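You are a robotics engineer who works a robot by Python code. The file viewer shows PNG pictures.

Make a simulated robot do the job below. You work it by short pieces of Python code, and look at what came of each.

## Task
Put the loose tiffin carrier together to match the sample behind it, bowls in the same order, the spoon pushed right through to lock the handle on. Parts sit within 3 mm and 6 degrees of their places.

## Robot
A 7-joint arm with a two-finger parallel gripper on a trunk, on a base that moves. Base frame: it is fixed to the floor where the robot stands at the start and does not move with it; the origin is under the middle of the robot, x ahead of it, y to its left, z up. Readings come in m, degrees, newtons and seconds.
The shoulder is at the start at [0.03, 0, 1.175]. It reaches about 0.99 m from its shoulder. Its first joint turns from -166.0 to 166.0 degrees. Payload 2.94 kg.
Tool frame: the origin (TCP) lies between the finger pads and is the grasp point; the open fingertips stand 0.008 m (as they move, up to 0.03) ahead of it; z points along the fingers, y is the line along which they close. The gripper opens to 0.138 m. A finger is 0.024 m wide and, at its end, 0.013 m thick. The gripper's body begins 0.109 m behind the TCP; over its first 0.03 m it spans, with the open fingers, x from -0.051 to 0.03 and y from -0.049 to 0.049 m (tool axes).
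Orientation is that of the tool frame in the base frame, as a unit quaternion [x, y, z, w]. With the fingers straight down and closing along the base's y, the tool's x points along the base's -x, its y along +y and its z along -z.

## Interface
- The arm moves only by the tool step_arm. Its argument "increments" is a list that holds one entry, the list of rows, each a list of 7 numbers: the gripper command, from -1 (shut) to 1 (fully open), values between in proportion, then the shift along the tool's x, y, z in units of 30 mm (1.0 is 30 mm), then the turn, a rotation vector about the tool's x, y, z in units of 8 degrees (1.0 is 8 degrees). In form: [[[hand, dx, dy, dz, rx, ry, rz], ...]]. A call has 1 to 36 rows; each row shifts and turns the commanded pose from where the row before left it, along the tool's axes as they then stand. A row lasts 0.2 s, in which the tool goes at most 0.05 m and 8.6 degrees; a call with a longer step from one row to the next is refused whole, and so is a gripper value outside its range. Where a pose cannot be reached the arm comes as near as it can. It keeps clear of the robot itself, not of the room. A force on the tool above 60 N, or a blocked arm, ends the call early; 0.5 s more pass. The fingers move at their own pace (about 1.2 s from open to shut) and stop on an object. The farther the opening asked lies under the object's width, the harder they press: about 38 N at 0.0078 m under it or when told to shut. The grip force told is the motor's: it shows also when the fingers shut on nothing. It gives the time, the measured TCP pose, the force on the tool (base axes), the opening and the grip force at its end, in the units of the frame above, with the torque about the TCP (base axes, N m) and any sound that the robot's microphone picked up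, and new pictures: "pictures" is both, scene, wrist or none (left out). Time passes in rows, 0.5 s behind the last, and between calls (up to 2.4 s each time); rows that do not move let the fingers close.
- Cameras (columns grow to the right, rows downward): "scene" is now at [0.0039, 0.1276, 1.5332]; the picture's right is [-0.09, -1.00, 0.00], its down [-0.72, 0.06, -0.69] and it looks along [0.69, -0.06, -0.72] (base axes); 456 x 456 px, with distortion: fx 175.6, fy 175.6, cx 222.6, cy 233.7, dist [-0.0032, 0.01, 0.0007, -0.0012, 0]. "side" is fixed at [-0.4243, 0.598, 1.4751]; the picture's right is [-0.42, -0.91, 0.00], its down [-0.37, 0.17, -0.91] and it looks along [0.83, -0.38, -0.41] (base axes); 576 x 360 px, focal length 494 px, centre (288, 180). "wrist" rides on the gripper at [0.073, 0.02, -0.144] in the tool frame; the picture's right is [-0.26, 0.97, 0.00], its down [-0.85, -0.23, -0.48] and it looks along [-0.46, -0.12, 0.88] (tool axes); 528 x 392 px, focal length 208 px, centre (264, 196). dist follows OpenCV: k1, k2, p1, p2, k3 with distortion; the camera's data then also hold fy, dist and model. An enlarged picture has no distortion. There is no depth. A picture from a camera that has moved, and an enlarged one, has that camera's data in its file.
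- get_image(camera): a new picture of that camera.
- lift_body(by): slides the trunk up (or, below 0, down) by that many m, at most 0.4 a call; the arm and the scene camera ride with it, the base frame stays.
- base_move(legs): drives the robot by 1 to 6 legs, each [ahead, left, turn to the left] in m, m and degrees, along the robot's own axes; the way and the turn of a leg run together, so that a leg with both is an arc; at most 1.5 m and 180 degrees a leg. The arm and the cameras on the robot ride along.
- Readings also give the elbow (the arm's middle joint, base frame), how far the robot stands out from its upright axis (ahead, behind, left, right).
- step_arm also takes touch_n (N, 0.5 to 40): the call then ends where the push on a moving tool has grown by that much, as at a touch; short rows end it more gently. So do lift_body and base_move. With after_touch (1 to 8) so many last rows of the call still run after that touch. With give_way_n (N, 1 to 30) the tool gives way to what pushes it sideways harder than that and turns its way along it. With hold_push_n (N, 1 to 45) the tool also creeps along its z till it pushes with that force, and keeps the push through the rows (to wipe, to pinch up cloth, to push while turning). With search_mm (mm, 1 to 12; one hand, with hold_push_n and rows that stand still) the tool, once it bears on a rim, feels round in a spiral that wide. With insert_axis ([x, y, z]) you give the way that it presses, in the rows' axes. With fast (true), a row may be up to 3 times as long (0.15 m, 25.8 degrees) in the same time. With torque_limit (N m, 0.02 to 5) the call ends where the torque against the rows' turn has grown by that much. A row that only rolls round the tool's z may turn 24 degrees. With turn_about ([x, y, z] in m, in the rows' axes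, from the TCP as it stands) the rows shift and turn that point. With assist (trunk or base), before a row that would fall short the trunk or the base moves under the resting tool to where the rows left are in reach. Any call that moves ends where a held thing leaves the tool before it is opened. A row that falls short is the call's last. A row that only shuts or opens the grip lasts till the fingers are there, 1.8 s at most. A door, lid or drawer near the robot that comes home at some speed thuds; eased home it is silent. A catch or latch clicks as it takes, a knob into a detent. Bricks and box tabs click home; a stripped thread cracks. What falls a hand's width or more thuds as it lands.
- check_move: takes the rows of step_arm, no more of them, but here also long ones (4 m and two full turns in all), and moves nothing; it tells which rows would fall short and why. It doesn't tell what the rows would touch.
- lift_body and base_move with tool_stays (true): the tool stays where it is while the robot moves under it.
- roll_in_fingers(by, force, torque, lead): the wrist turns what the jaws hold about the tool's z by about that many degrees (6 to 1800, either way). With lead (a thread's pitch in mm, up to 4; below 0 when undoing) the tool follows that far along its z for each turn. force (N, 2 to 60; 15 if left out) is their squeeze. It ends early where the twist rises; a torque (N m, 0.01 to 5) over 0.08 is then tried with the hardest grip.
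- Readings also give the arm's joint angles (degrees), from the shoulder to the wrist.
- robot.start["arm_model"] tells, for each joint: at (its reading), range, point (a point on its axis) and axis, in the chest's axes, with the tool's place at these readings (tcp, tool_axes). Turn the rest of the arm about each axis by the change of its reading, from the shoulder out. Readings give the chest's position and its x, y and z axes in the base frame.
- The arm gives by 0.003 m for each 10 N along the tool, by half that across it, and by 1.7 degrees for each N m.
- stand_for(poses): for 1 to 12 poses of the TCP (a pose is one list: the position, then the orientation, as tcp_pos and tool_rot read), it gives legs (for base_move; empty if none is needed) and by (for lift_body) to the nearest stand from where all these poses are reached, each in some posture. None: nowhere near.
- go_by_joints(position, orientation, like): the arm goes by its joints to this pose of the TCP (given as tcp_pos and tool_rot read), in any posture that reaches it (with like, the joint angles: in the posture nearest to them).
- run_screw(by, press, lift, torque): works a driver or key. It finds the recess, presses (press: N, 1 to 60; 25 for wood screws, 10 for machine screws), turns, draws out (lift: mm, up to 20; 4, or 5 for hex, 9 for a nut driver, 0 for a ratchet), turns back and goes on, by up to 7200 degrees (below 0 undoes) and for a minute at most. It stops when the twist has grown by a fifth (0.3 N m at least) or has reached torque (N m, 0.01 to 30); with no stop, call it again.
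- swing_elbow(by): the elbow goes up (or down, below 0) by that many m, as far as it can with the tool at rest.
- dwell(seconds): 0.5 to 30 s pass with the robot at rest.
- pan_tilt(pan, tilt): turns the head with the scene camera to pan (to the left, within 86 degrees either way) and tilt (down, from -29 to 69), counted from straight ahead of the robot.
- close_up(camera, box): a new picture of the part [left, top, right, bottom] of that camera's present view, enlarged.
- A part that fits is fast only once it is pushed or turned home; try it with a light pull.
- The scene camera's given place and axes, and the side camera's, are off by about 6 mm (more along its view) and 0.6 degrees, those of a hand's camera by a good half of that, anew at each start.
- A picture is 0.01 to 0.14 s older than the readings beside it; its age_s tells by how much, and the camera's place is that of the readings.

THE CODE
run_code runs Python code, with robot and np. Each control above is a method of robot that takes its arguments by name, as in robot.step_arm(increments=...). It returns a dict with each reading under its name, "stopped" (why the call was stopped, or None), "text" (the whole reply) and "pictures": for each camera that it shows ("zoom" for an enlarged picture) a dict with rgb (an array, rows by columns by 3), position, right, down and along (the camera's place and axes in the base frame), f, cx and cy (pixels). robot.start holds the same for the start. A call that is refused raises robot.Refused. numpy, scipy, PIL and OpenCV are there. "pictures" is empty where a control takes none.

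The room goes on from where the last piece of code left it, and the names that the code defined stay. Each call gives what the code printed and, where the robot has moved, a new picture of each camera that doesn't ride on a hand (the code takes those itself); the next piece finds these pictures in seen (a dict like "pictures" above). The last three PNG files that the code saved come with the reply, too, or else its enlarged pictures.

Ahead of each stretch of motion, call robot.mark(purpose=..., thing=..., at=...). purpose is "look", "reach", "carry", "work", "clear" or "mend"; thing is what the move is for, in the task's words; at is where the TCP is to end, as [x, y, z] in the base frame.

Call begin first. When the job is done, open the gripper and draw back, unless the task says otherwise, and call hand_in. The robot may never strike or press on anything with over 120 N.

Request:
begin()

```text
The code runs in /workdir/runs/start0.
t: 0.0
tcp_pos: [0.4002, -0.1647, 1.1111]
tool_rot: [-0.001, 1.0, 0.0, 0.0]
contact_force: [-0.7, -0.5, 0.1]
moment: [-0.02, -0.01, -0.02]
gripper_width: 0.1379
gripper_force: 0.1
joint angles: [23.0, 8.0, -1.2, 111.7, 0.2, 60.3, -24.2]
elbow: [0.1084, -0.0337, 1.5278]
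trunk travel left (down, up): [-0.395, 0.058]
robot x, y, heading: [0.0012, 0.0019, -0.0]
stands out: [0.451, 0.283, 0.283, 0.283]
chest position: [0.0003, -0.0007, 1.1745]
chest axes: [[1.0, 0.0, 0.0], [0.0, 1.0, 0.0], [0.0, 0.0, 1.0]]
head pan, tilt: [-5.1, 46.3]
at 0 s; pictures: scene, side
```

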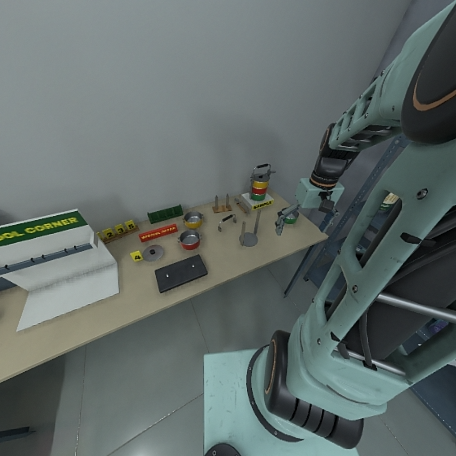

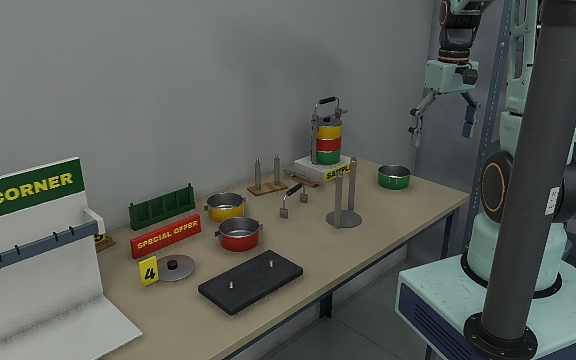

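```python
print(robot.start.keys())
print(robot.start['arm_model'])
from PIL import Image
def zoom(cam, box, name):
    r = robot.close_up(camera=cam, box=box)
    p = r['pictures']['zoom']
    Image.fromarray(p['rgb']).save(name)
    print(name, p['rgb'].shape, {k:v for k,v in p.items() if k!='rgb'})
    return p
z1 = zoom('side',[280,85,380,195],'z1.png')
z2 = zoom('side',[235,140,380,240],'z2.png')
z3 = zoom('scene',[205,150,305,255],'z3.png')
for k,p in robot.start['pictures'].items(): print(k,{k:v for k,v in p.items() if k!='rgb'})
```

```text
dict_keys(['stopped', 'text', 't', 'tcp_pos', 'tool_rot', 'contact_force', 'moment', 'gripper_width', 'gripper_force', 'joint angles', 'elbow', 'trunk travel left (down, up)', 'robot x, y, heading', 'stands out', 'chest position', 'chest axes', 'head pan, tilt', 'pictures', 'arm_model'])
{'at': [22.96, 8.0, -1.15, 111.72, 0.17, 60.28, -24.18], 'range': [[-164.0, 164.0], [-84.0, 118.0], [-147.0, 147.0], [2.0, 147.0], [-164.0, 164.0], [-115.0, 115.0], [-172.0, 172.0]], 'point': [[0.03, 0.0, -0.14], [0.03, 0.0, 0.0], [0.0439, -0.0059, 0.1069], [0.1071, -0.0334, 0.3517], [0.2113, -0.0801, 0.3259], [0.3998, -0.1648, 0.2079], [0.3998, -0.1648, 0.1379]], 'axis': [[0.0, 0.0, -1.0], [0.3901, 0.9208, 0.0], [0.1281, -0.0543, 0.9903], [0.4083, 0.9128, -0.0028], [0.7922, -0.3559, -0.4957], [0.4097, 0.9122, -0.0003], [0.0, -0.0003, -1.0]], 'slides': [False, False, False, False, False, False, False], 'tcp': [0.3998, -0.1649, -0.0641], 'tool_axes': [[-1.0, 0.0, 0.0], [0.0, 1.0, -0.0003], [0.0, -0.0003, -1.0]]}
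z1.png (360, 576, 3) {'position': array([-0.4243,  0.598 ,  1.4751]), 'right': array([-0.4163, -0.9092,  0.    ]), 'down': array([-0.3719,  0.1703, -0.9125]), 'along': array([ 0.8297, -0.3799, -0.409 ]), 'f': 1618.5, 'cx': 150.5, 'cy': 310.9, 'age_s': 0.042}
z2.png (360, 576, 3) {'position': array([-0.4243,  0.598 ,  1.4751]), 'right': array([-0.4163, -0.9092,  0.    ]), 'down': array([-0.3719,  0.1703, -0.9125]), 'along': array([ 0.8297, -0.3799, -0.409 ]), 'f': 1780.4, 'cx': 217.8, 'cy': 144.0, 'age_s': 0.042}
z3.png (456, 456, 3) {'position': array([0.0039, 0.1276, 1.5332]), 'right': array([-0.0884, -0.9961,  0.    ]), 'down': array([-0.7205,  0.064 , -0.6905]), 'along': array([ 0.6878, -0.0611, -0.7233]), 'f': 762.0, 'cx': 86.9, 'cy': 363.6, 'age_s': 0.029}
scene {'position': array([0.0039, 0.1276, 1.5332]), 'right': array([-0.0884, -0.9961,  0.    ]), 'down': array([-0.7205,  0.064 , -0.6905]), 'along': array([ 0.6878, -0.0611, -0.7233]), 'f': 175.6, 'cx': 222.6, 'cy': 233.7, 'fy': 175.6, 'dist': array([-0.0032,  0.01  ,  0.0007, -0.0012,  0.    ]), 'model': 'radial', 'age_s': 0.029}
wrist {'position': array([ 0.3269, -0.1456,  1.2553]), 'right': array([ 0.2615,  0.9652, -0.0012]), 'down': array([ 0.8488, -0.2294,  0.4764]), 'along': array([ 0.4595, -0.1255, -0.8793]), 'f': 207.6, 'cx': 264.0, 'cy': 196.0, 'age_s': 0.034}
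side {'position': array([-0.4243,  0.598 ,  1.4751]), 'right': array([-0.4163, -0.9092,  0.    ]), 'down': array([-0.3719,  0.1703, -0.9125]), 'along': array([ 0.8297, -0.3799, -0.409 ]), 'f': 494.5, 'cx': 288.0, 'cy': 180.0, 'age_s': 0.042}
at 0 s; pictures: z1.png, z2.png, z3.png
```

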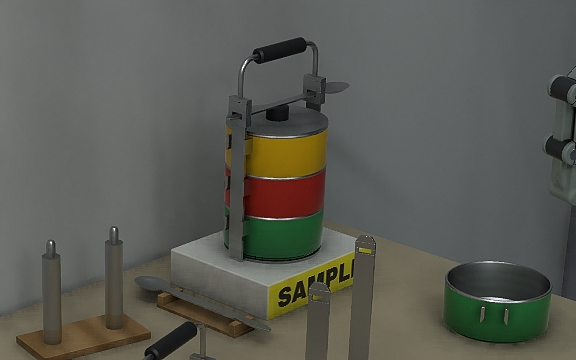

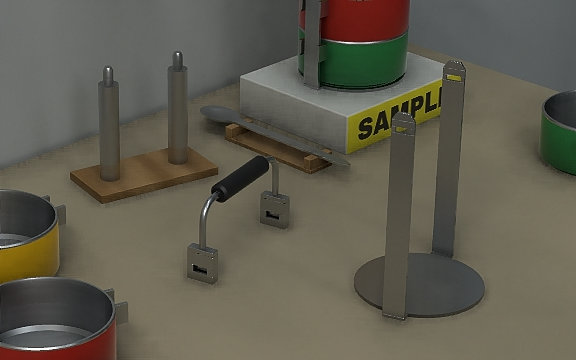

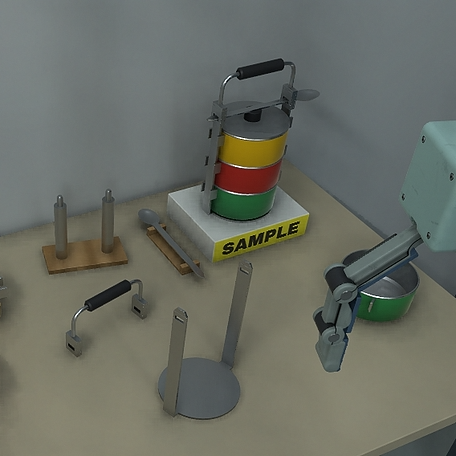

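```python
z1 = zoom('side',[295,90,360,130],'z1.png')
z2 = zoom('side',[190,180,290,260],'z2.png')
z3 = zoom('scene',[130,195,210,275],'z3.png')
```

```text
z1.png (360, 576, 3) {'position': array([-0.4243,  0.598 ,  1.4751]), 'right': array([-0.4163, -0.9092,  0.    ]), 'down': array([-0.3719,  0.1703, -0.9125]), 'along': array([ 0.8297, -0.3799, -0.409 ]), 'f': 4382.4, 'cx': -62.0, 'cy': 800.3, 'age_s': 0.042}
z2.png (360, 576, 3) {'position': array([-0.4243,  0.598 ,  1.4751]), 'right': array([-0.4163, -0.9092,  0.    ]), 'down': array([-0.3719,  0.1703, -0.9125]), 'along': array([ 0.8297, -0.3799, -0.409 ]), 'f': 2225.5, 'cx': 504.0, 'cy': 0.0, 'age_s': 0.042}
z3.png (456, 456, 3) {'position': array([0.0039, 0.1276, 1.5332]), 'right': array([-0.0884, -0.9961,  0.    ]), 'down': array([-0.7205,  0.064 , -0.6905]), 'along': array([ 0.6878, -0.0611, -0.7233]), 'f': 1001.0, 'cx': 527.2, 'cy': 220.8, 'age_s': 0.029}
at 0 s; pictures: z1.png, z2.png, z3.png
```

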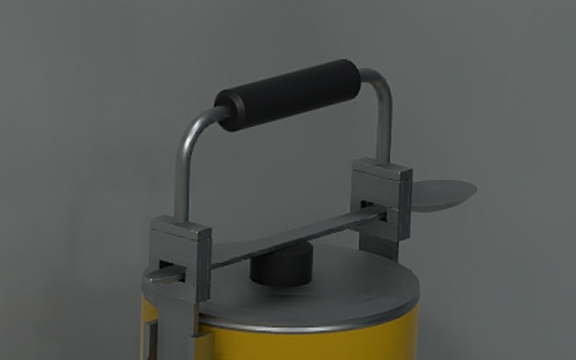

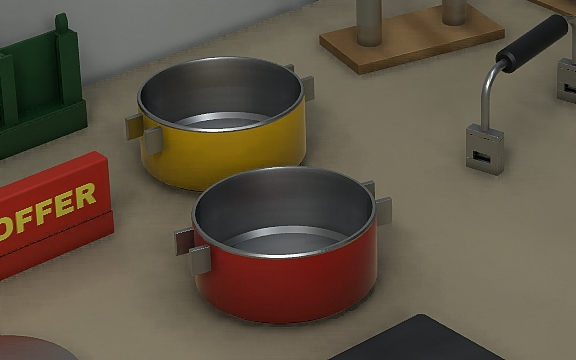

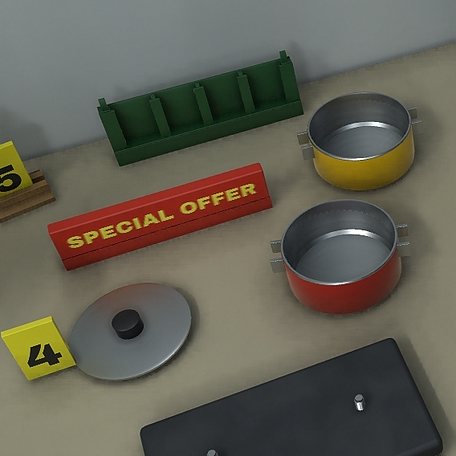

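```python
w = robot.get_image(camera='wrist')['pictures']['wrist']
Image.fromarray(w['rgb']).resize((1056,784),Image.LANCZOS).save('z1.png')
z2 = zoom('scene',[238,158,282,202],'z2.png')
z3 = zoom('scene',[210,195,266,251],'z3.png')
```

```text
z2.png (456, 456, 3) {'position': array([0.0039, 0.1276, 1.5332]), 'right': array([-0.0884, -0.9961,  0.    ]), 'down': array([-0.7205,  0.064 , -0.6905]), 'along': array([ 0.6878, -0.0611, -0.7233]), 'f': 1815.9, 'cx': -159.6, 'cy': 784.3, 'age_s': 0.029}
z3.png (456, 456, 3) {'position': array([0.0039, 0.1276, 1.5332]), 'right': array([-0.0884, -0.9961,  0.    ]), 'down': array([-0.7205,  0.064 , -0.6905]), 'along': array([ 0.6878, -0.0611, -0.7233]), 'f': 1429.0, 'cx': 102.3, 'cy': 315.2, 'age_s': 0.029}
at 0 s; pictures: z1.png, z2.png, z3.png
```

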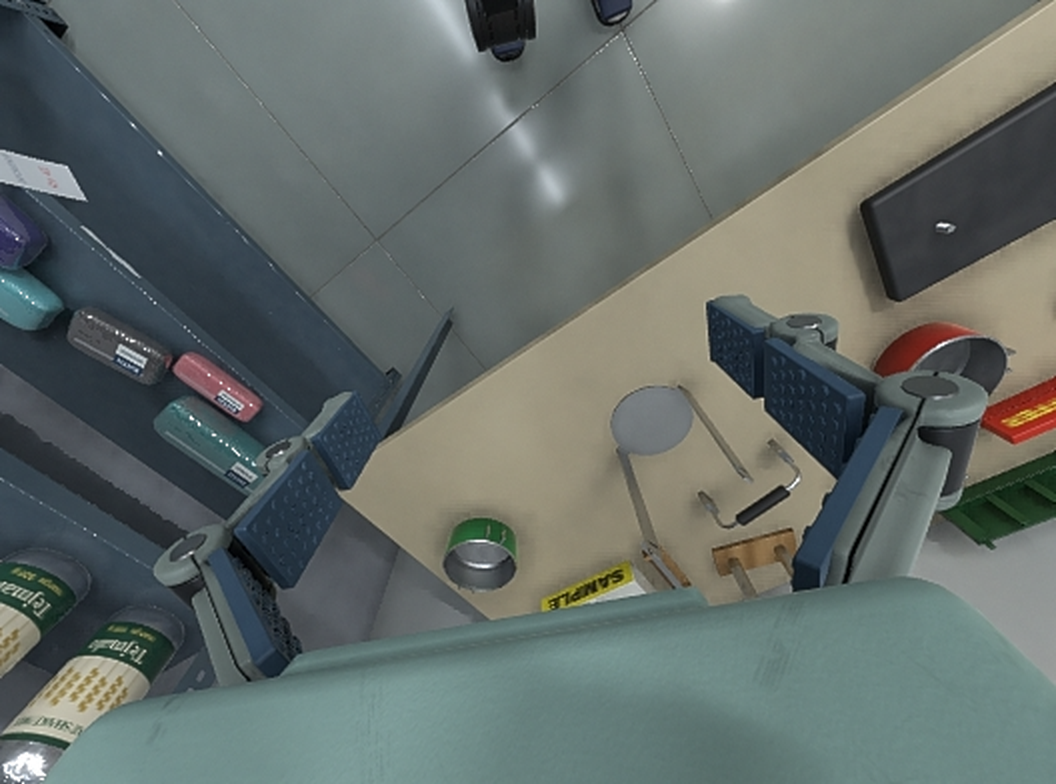

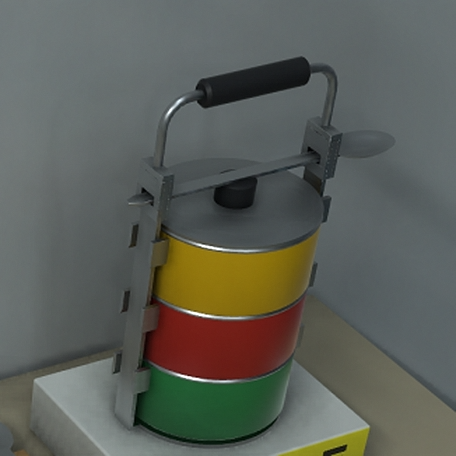

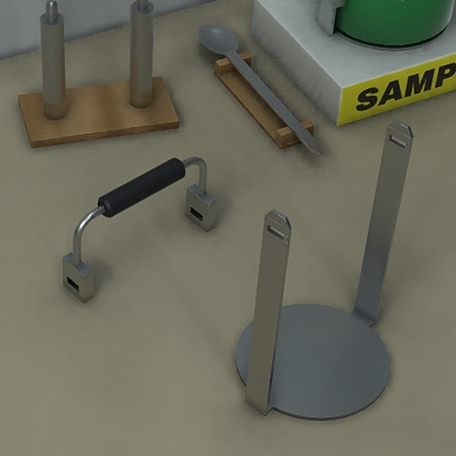

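```python
import cv2, pickle
from scipy.spatial.transform import Rotation as Rot
from scipy.optimize import least_squares
np.set_printoptions(precision=4, suppress=True, linewidth=150)
def camR(p): return np.array([p['right'],p['down'],p['along']],float)
def ray(p,uv):
    u,v=uv
    if 'dist' in p:
        K=np.array([[p['f'],0,p['cx']],[0,p.get('fy',p['f']),p['cy']],[0,0,1]])
        x,y=cv2.undistortPoints(np.array([[[u,v]]],float),K,np.array(p['dist'],float))[0,0]
    else: x,y=(u-p['cx'])/p['f'],(v-p['cy'])/p['f']
    d=camR(p).T@np.array([x,y,1.]); return np.array(p['position'],float),d/np.linalg.norm(d)
def tri(obs):
    A=np.zeros((3,3));b=np.zeros(3)
    rs=[ray(p,uv) for p,uv in obs]
    for o,d in rs:
        M=np.eye(3)-np.outer(d,d);A+=M;b+=M@o
    X=np.linalg.solve(A,b)
    return X,[round(float(np.linalg.norm(np.cross(X-o,d))*1000),1) for o,d in rs]
def onz(p,uv,z):
    o,d=ray(p,uv); return o+d*(z-o[2])/d[2]
def proj(p,X):
    X=np.atleast_2d(X); c=(X-np.array(p['position']))@camR(p).T
    return np.stack([p['cx']+p['f']*c[:,0]/c[:,2],p['cy']+p['f']*c[:,1]/c[:,2]],1)
S0=robot.start['pictures']
for n,a,b,c in [('frame',(248.3,239.3),(343.5,218.5),(326,210)),('up near top',(243.8,220.7),(338.3,171.3),(375,240)),('up far top',(259,210),(353.5,157),None),('lid knob',(152.2,251.5),(172.5,262),None)]:
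    obs=[(S0['scene'],a),(S0['side'],b)]+([(S0['wrist'],c)] if c else [])
    print(n,tri(obs),tri(obs[:2]))
def zq(cam,box):
    return robot.close_up(camera=cam, box=[float(x) for x in box])['pictures']['zoom']
def zavg(cam,box,n=3):
    ps=[zq(cam,box) for i in range(n)]
    p=dict(ps[0]); p['rgb']=np.mean([q['rgb'].astype(float) for q in ps],0).round().astype(np.uint8); return p
def show(p,name,scale=2,gain=1.0,grid=50,crop=None,pts=None,lines=None):
    im=np.clip(p['rgb'].astype(float)*gain,0,255).astype(np.uint8)
    x0,y0=0,0
    if crop is not None:
        x0,y0,x1,y1=[int(c) for c in crop]; im=im[y0:y1,x0:x1]
    im=cv2.resize(im,None,fx=scale,fy=scale,interpolation=cv2.INTER_CUBIC)
    T=lambda u,v:(int(round(((u-x0)+.5)*scale*16-8)),int(round(((v-y0)+.5)*scale*16-8)))
    if grid:
        h,w=im.shape[:2]
        for u in range((x0+grid-1)//grid*grid,x0+int(w/scale),grid):
            X=T(u,0)[0]//16; cv2.line(im,(X,0),(X,8),(255,255,0),1); cv2.putText(im,str(u),(X+2,20),0,0.4,(255,255,0),1)
            for v in range((y0+grid-1)//grid*grid,y0+int(h/scale),grid):
                Y=T(0,v)[1]//16; cv2.drawMarker(im,(X,Y),(0,255,255),cv2.MARKER_CROSS,5,1)
        for v in range((y0+grid-1)//grid*grid,y0+int(h/scale),grid):
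            Y=T(0,v)[1]//16; cv2.line(im,(0,Y),(8,Y),(255,255,0),1); cv2.putText(im,str(v),(10,Y+4),0,0.4,(255,255,0),1)
    if lines is not None:
        for L in lines:
            cv2.polylines(im,[np.array([T(*q) for q in L],np.int32)],False,(255,0,255),1,cv2.LINE_AA,4)
    if pts is not None:
        for q in pts: cv2.circle(im,T(*q),40,(255,0,0),1,cv2.LINE_AA,4)
    Image.fromarray(im).save(name)
A={}
A['sc_frame']=zavg('scene',[225,200,275,250]); A['sd_frame']=zavg('side',[280,150,408,230]); A['wr_frame']=zavg('wrist',[270,180,410,290])
show(A['sc_frame'],'z1.png',gain=1.5);show(A['sd_frame'],'z2.png',gain=1.5);show(A['wr_frame'],'z3.png')
```

```text
frame (array([ 0.6481, -0.0696,  0.7954]), [5.4, 3.1, 4.0]) (array([ 0.6612, -0.078 ,  0.783 ]), [1.2, 1.2])
up near top (array([ 0.6136, -0.0235,  0.9671]), [6.1, 5.3, 4.0]) (array([ 0.6331, -0.0338,  0.9528]), [1.4, 1.4])
up far top (array([ 0.7102, -0.1285,  0.9512]), [1.7, 1.7]) (array([ 0.7102, -0.1285,  0.9512]), [1.7, 1.7])
lid knob (array([0.5867, 0.4358, 0.8213]), [0.9, 0.9]) (array([0.5867, 0.4358, 0.8213]), [0.9, 0.9])
at 0 s; pictures: z1.png, z2.png, z3.png
```

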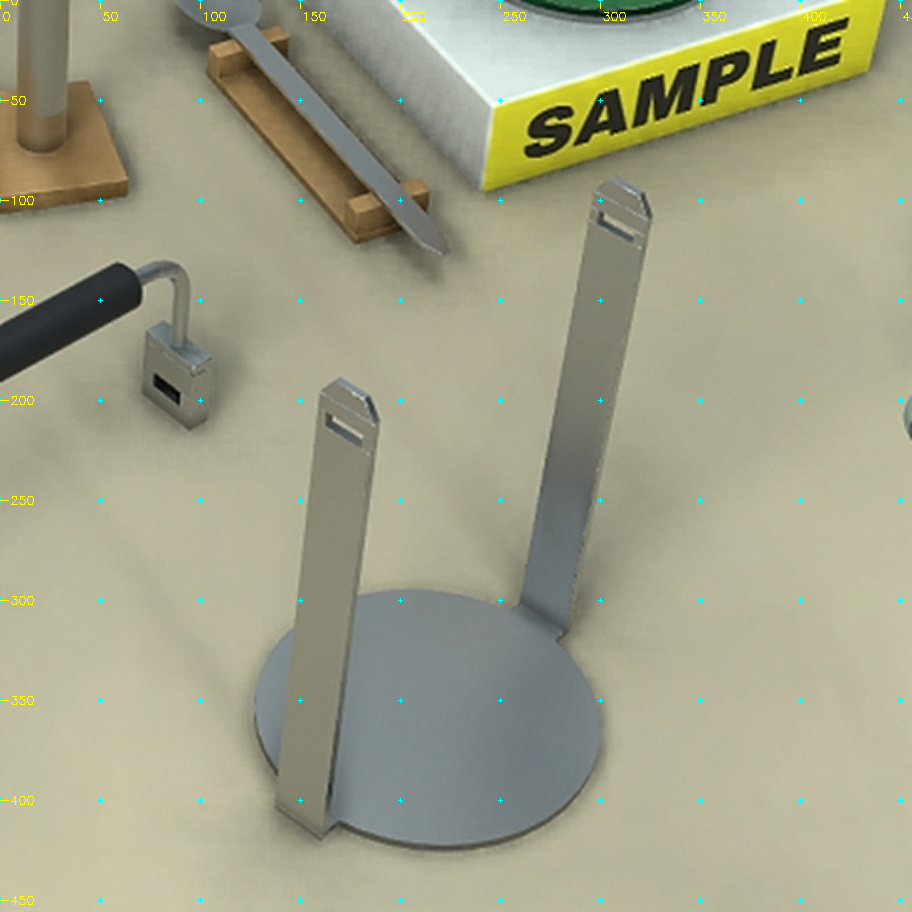

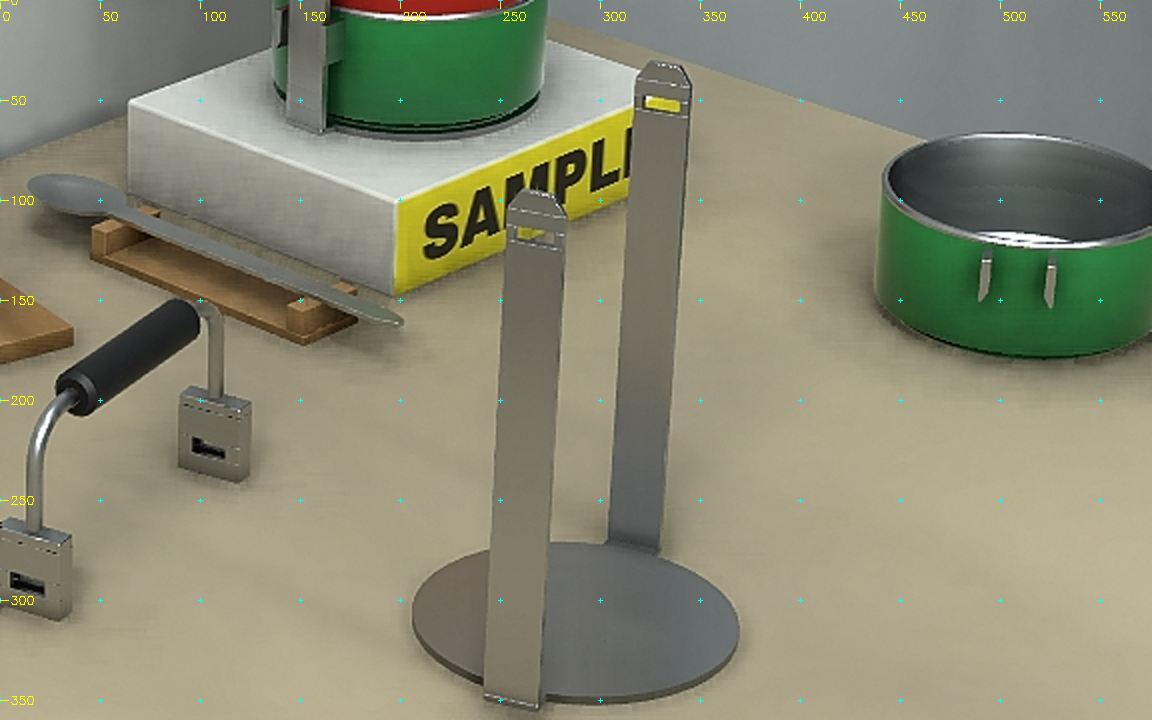

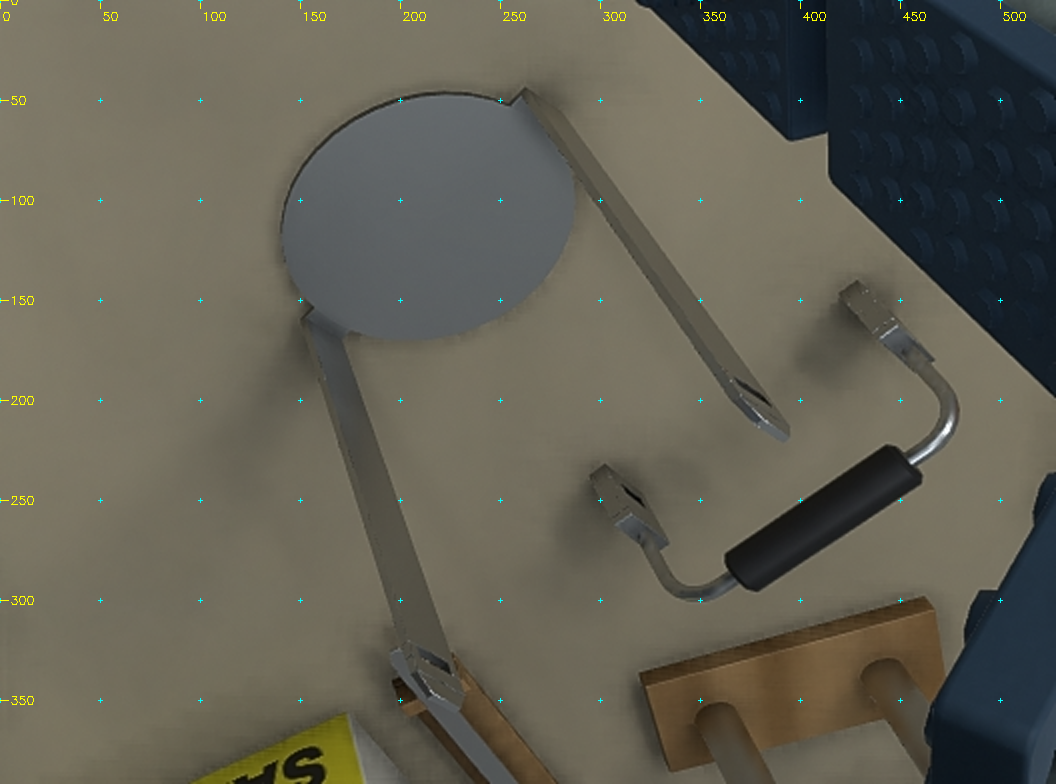

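```python
A['sd_grip']=zavg('side',[360,30,540,160]); A['sc_grip']=zavg('scene',[270,165,350,245]); A['wr_green']=zavg('wrist',[195,240,325,320])
show(A['sd_grip'],'z1.png',gain=1.5);show(A['sc_grip'],'z2.png',gain=1.5);show(A['wr_green'],'z3.png')
```

```text
at 0 s; pictures: z1.png, z2.png, z3.png
```

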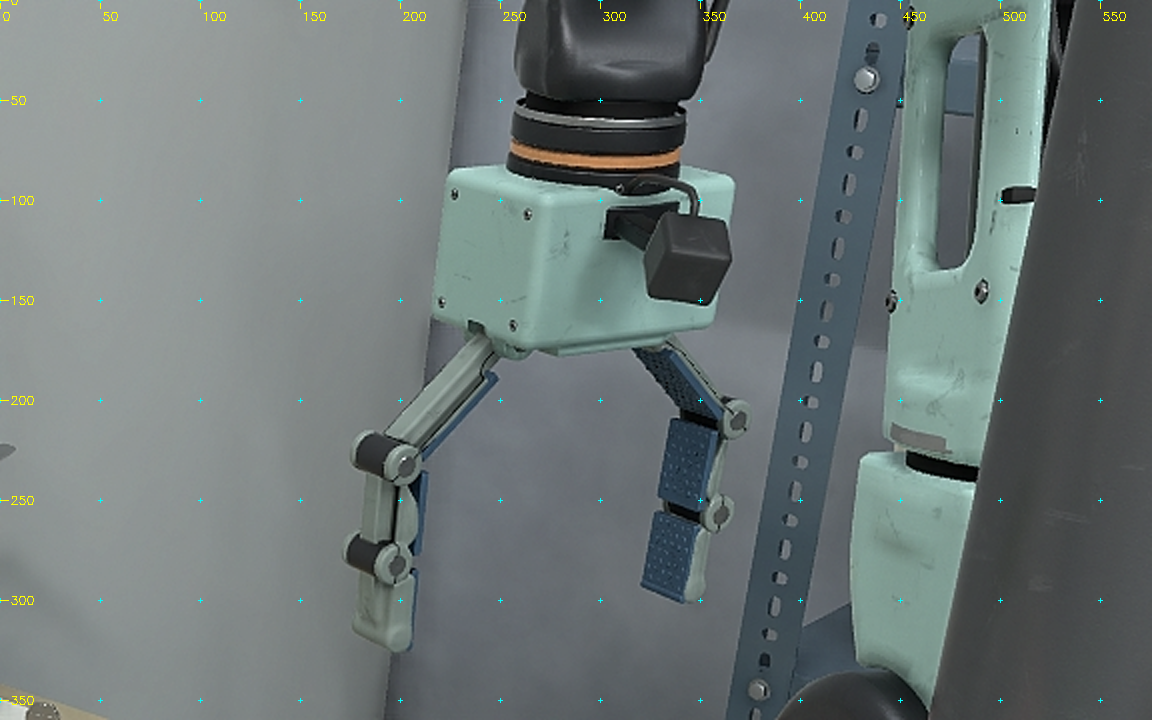

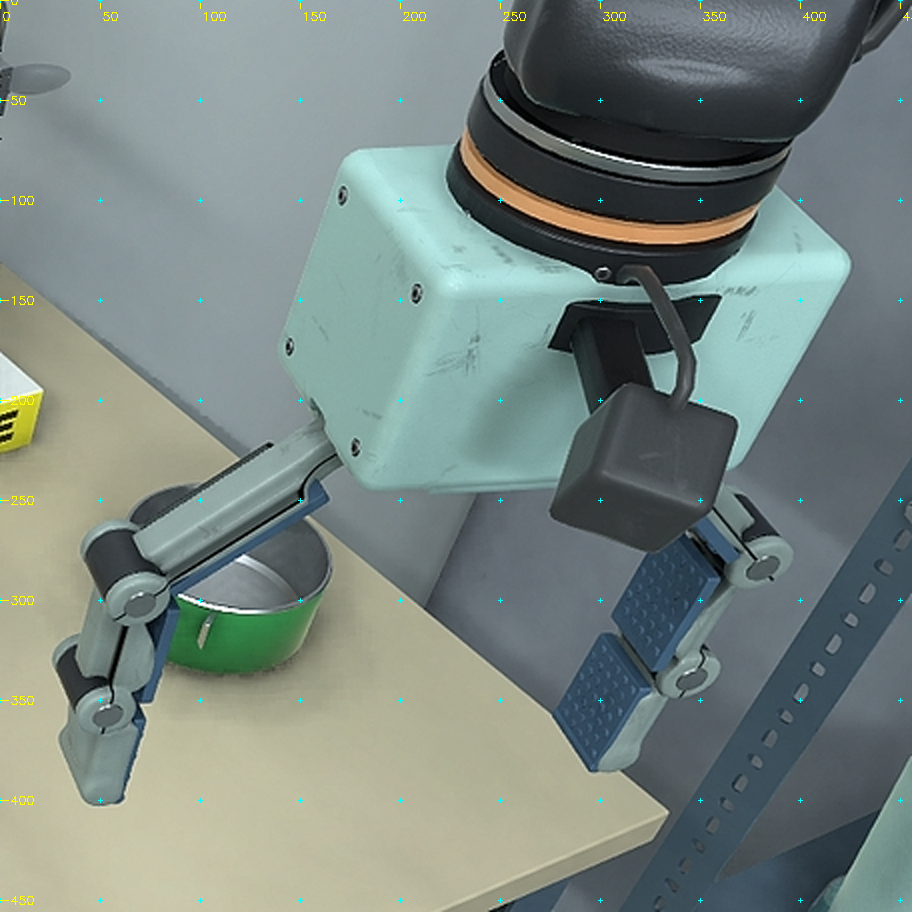

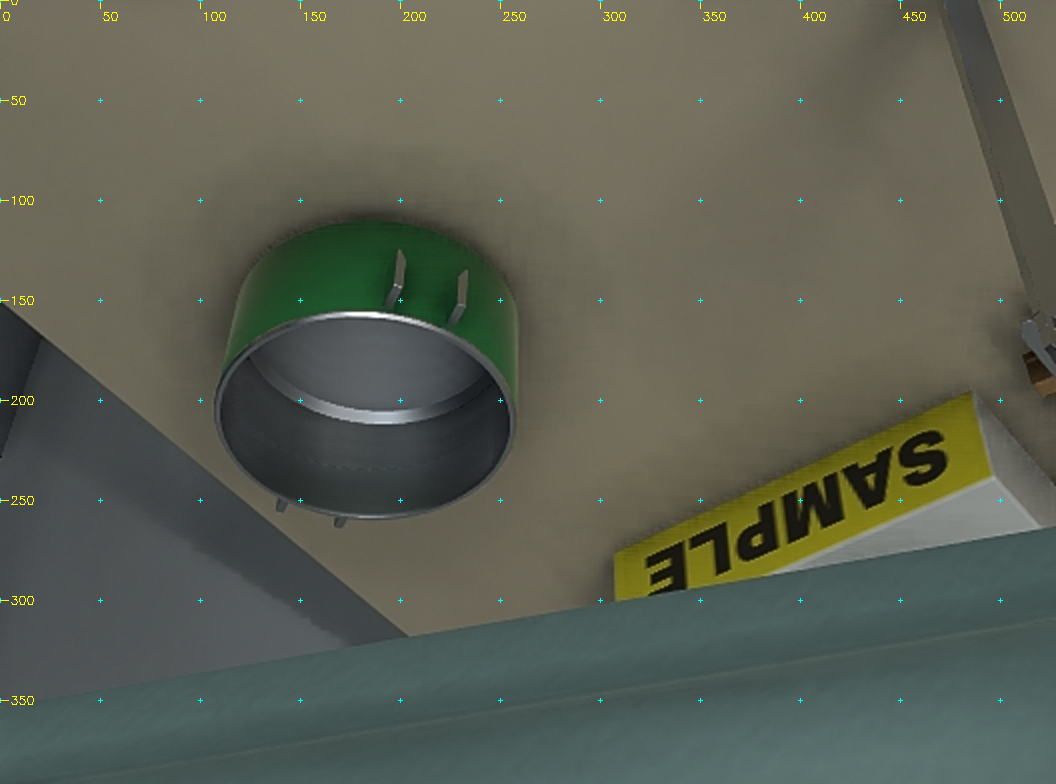

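```python
A['sd_samp']=zavg('side',[270,92,390,184]); A['sc_samp']=zavg('scene',[230,160,286,216]); A['sd_spoon']=zavg('side',[245,155,345,222])
show(A['sd_samp'],'z1.png',gain=1.6,scale=3,crop=[100,0,476,360]);show(A['sc_samp'],'z2.png',gain=1.6,scale=2.5);show(A['sd_spoon'],'z3.png',gain=1.5)
```

```text
at 0 s; pictures: z1.png, z2.png, z3.png
```

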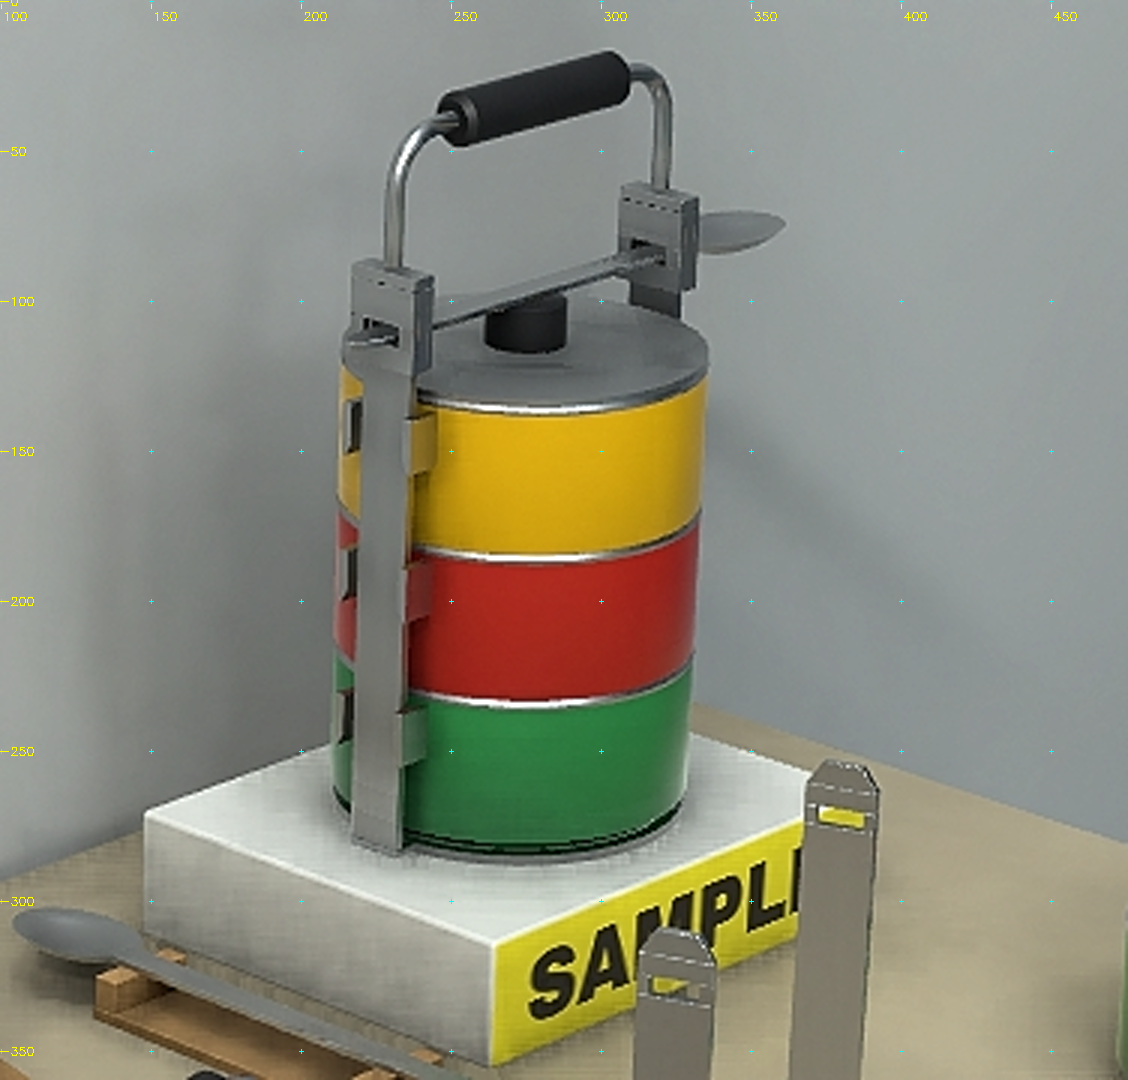

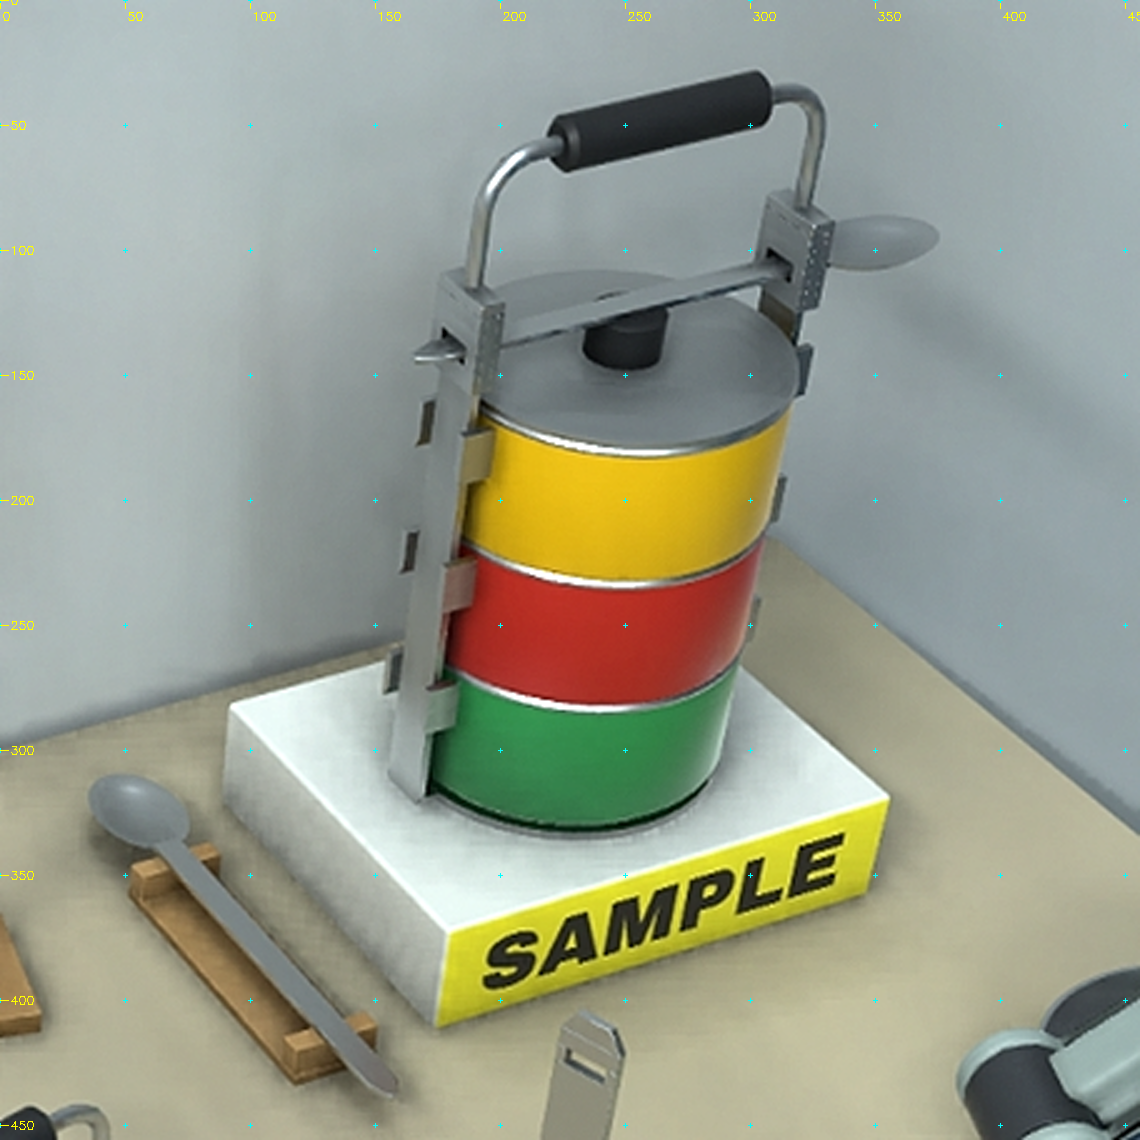

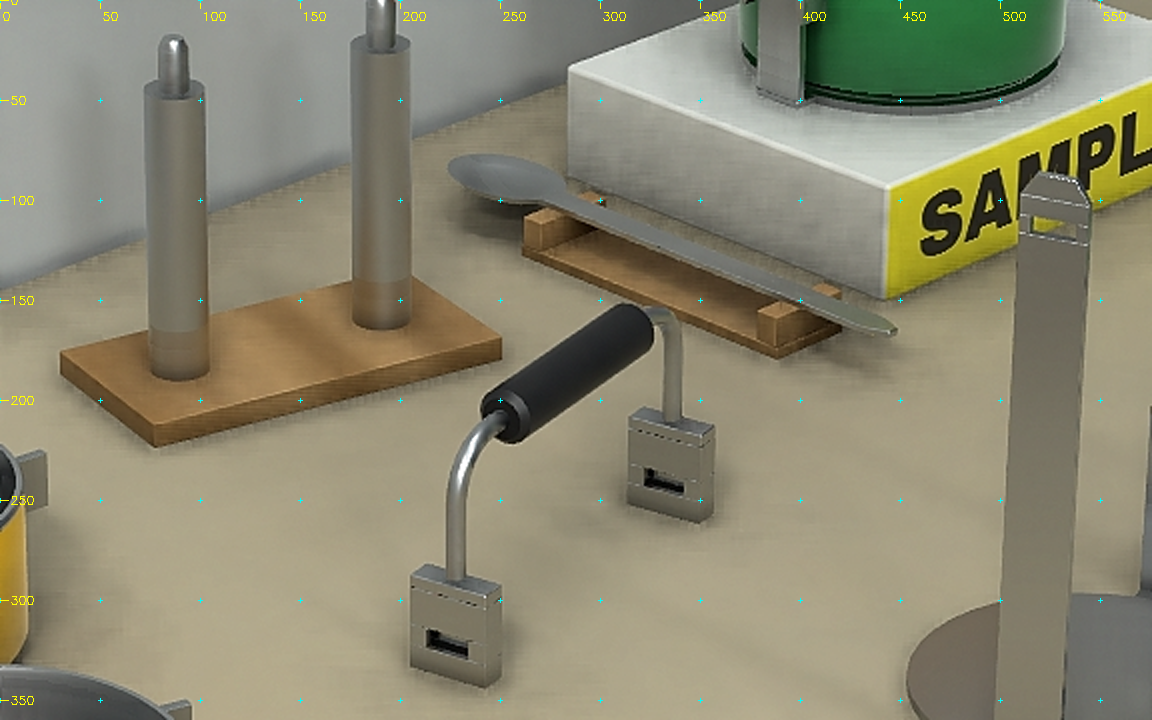

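```python
A['sd_left']=zavg('side',[130,185,320,320]); A['sc_left']=zavg('scene',[128,205,218,295]); A['wr_left']=zavg('wrist',[380,85,528,230])
show(A['sd_left'],'z1.png',gain=1.5);show(A['sc_left'],'z2.png',gain=1.5);show(A['wr_left'],'z3.png',gain=1.2)
```

```text
at 0 s; pictures: z1.png, z2.png, z3.png
```

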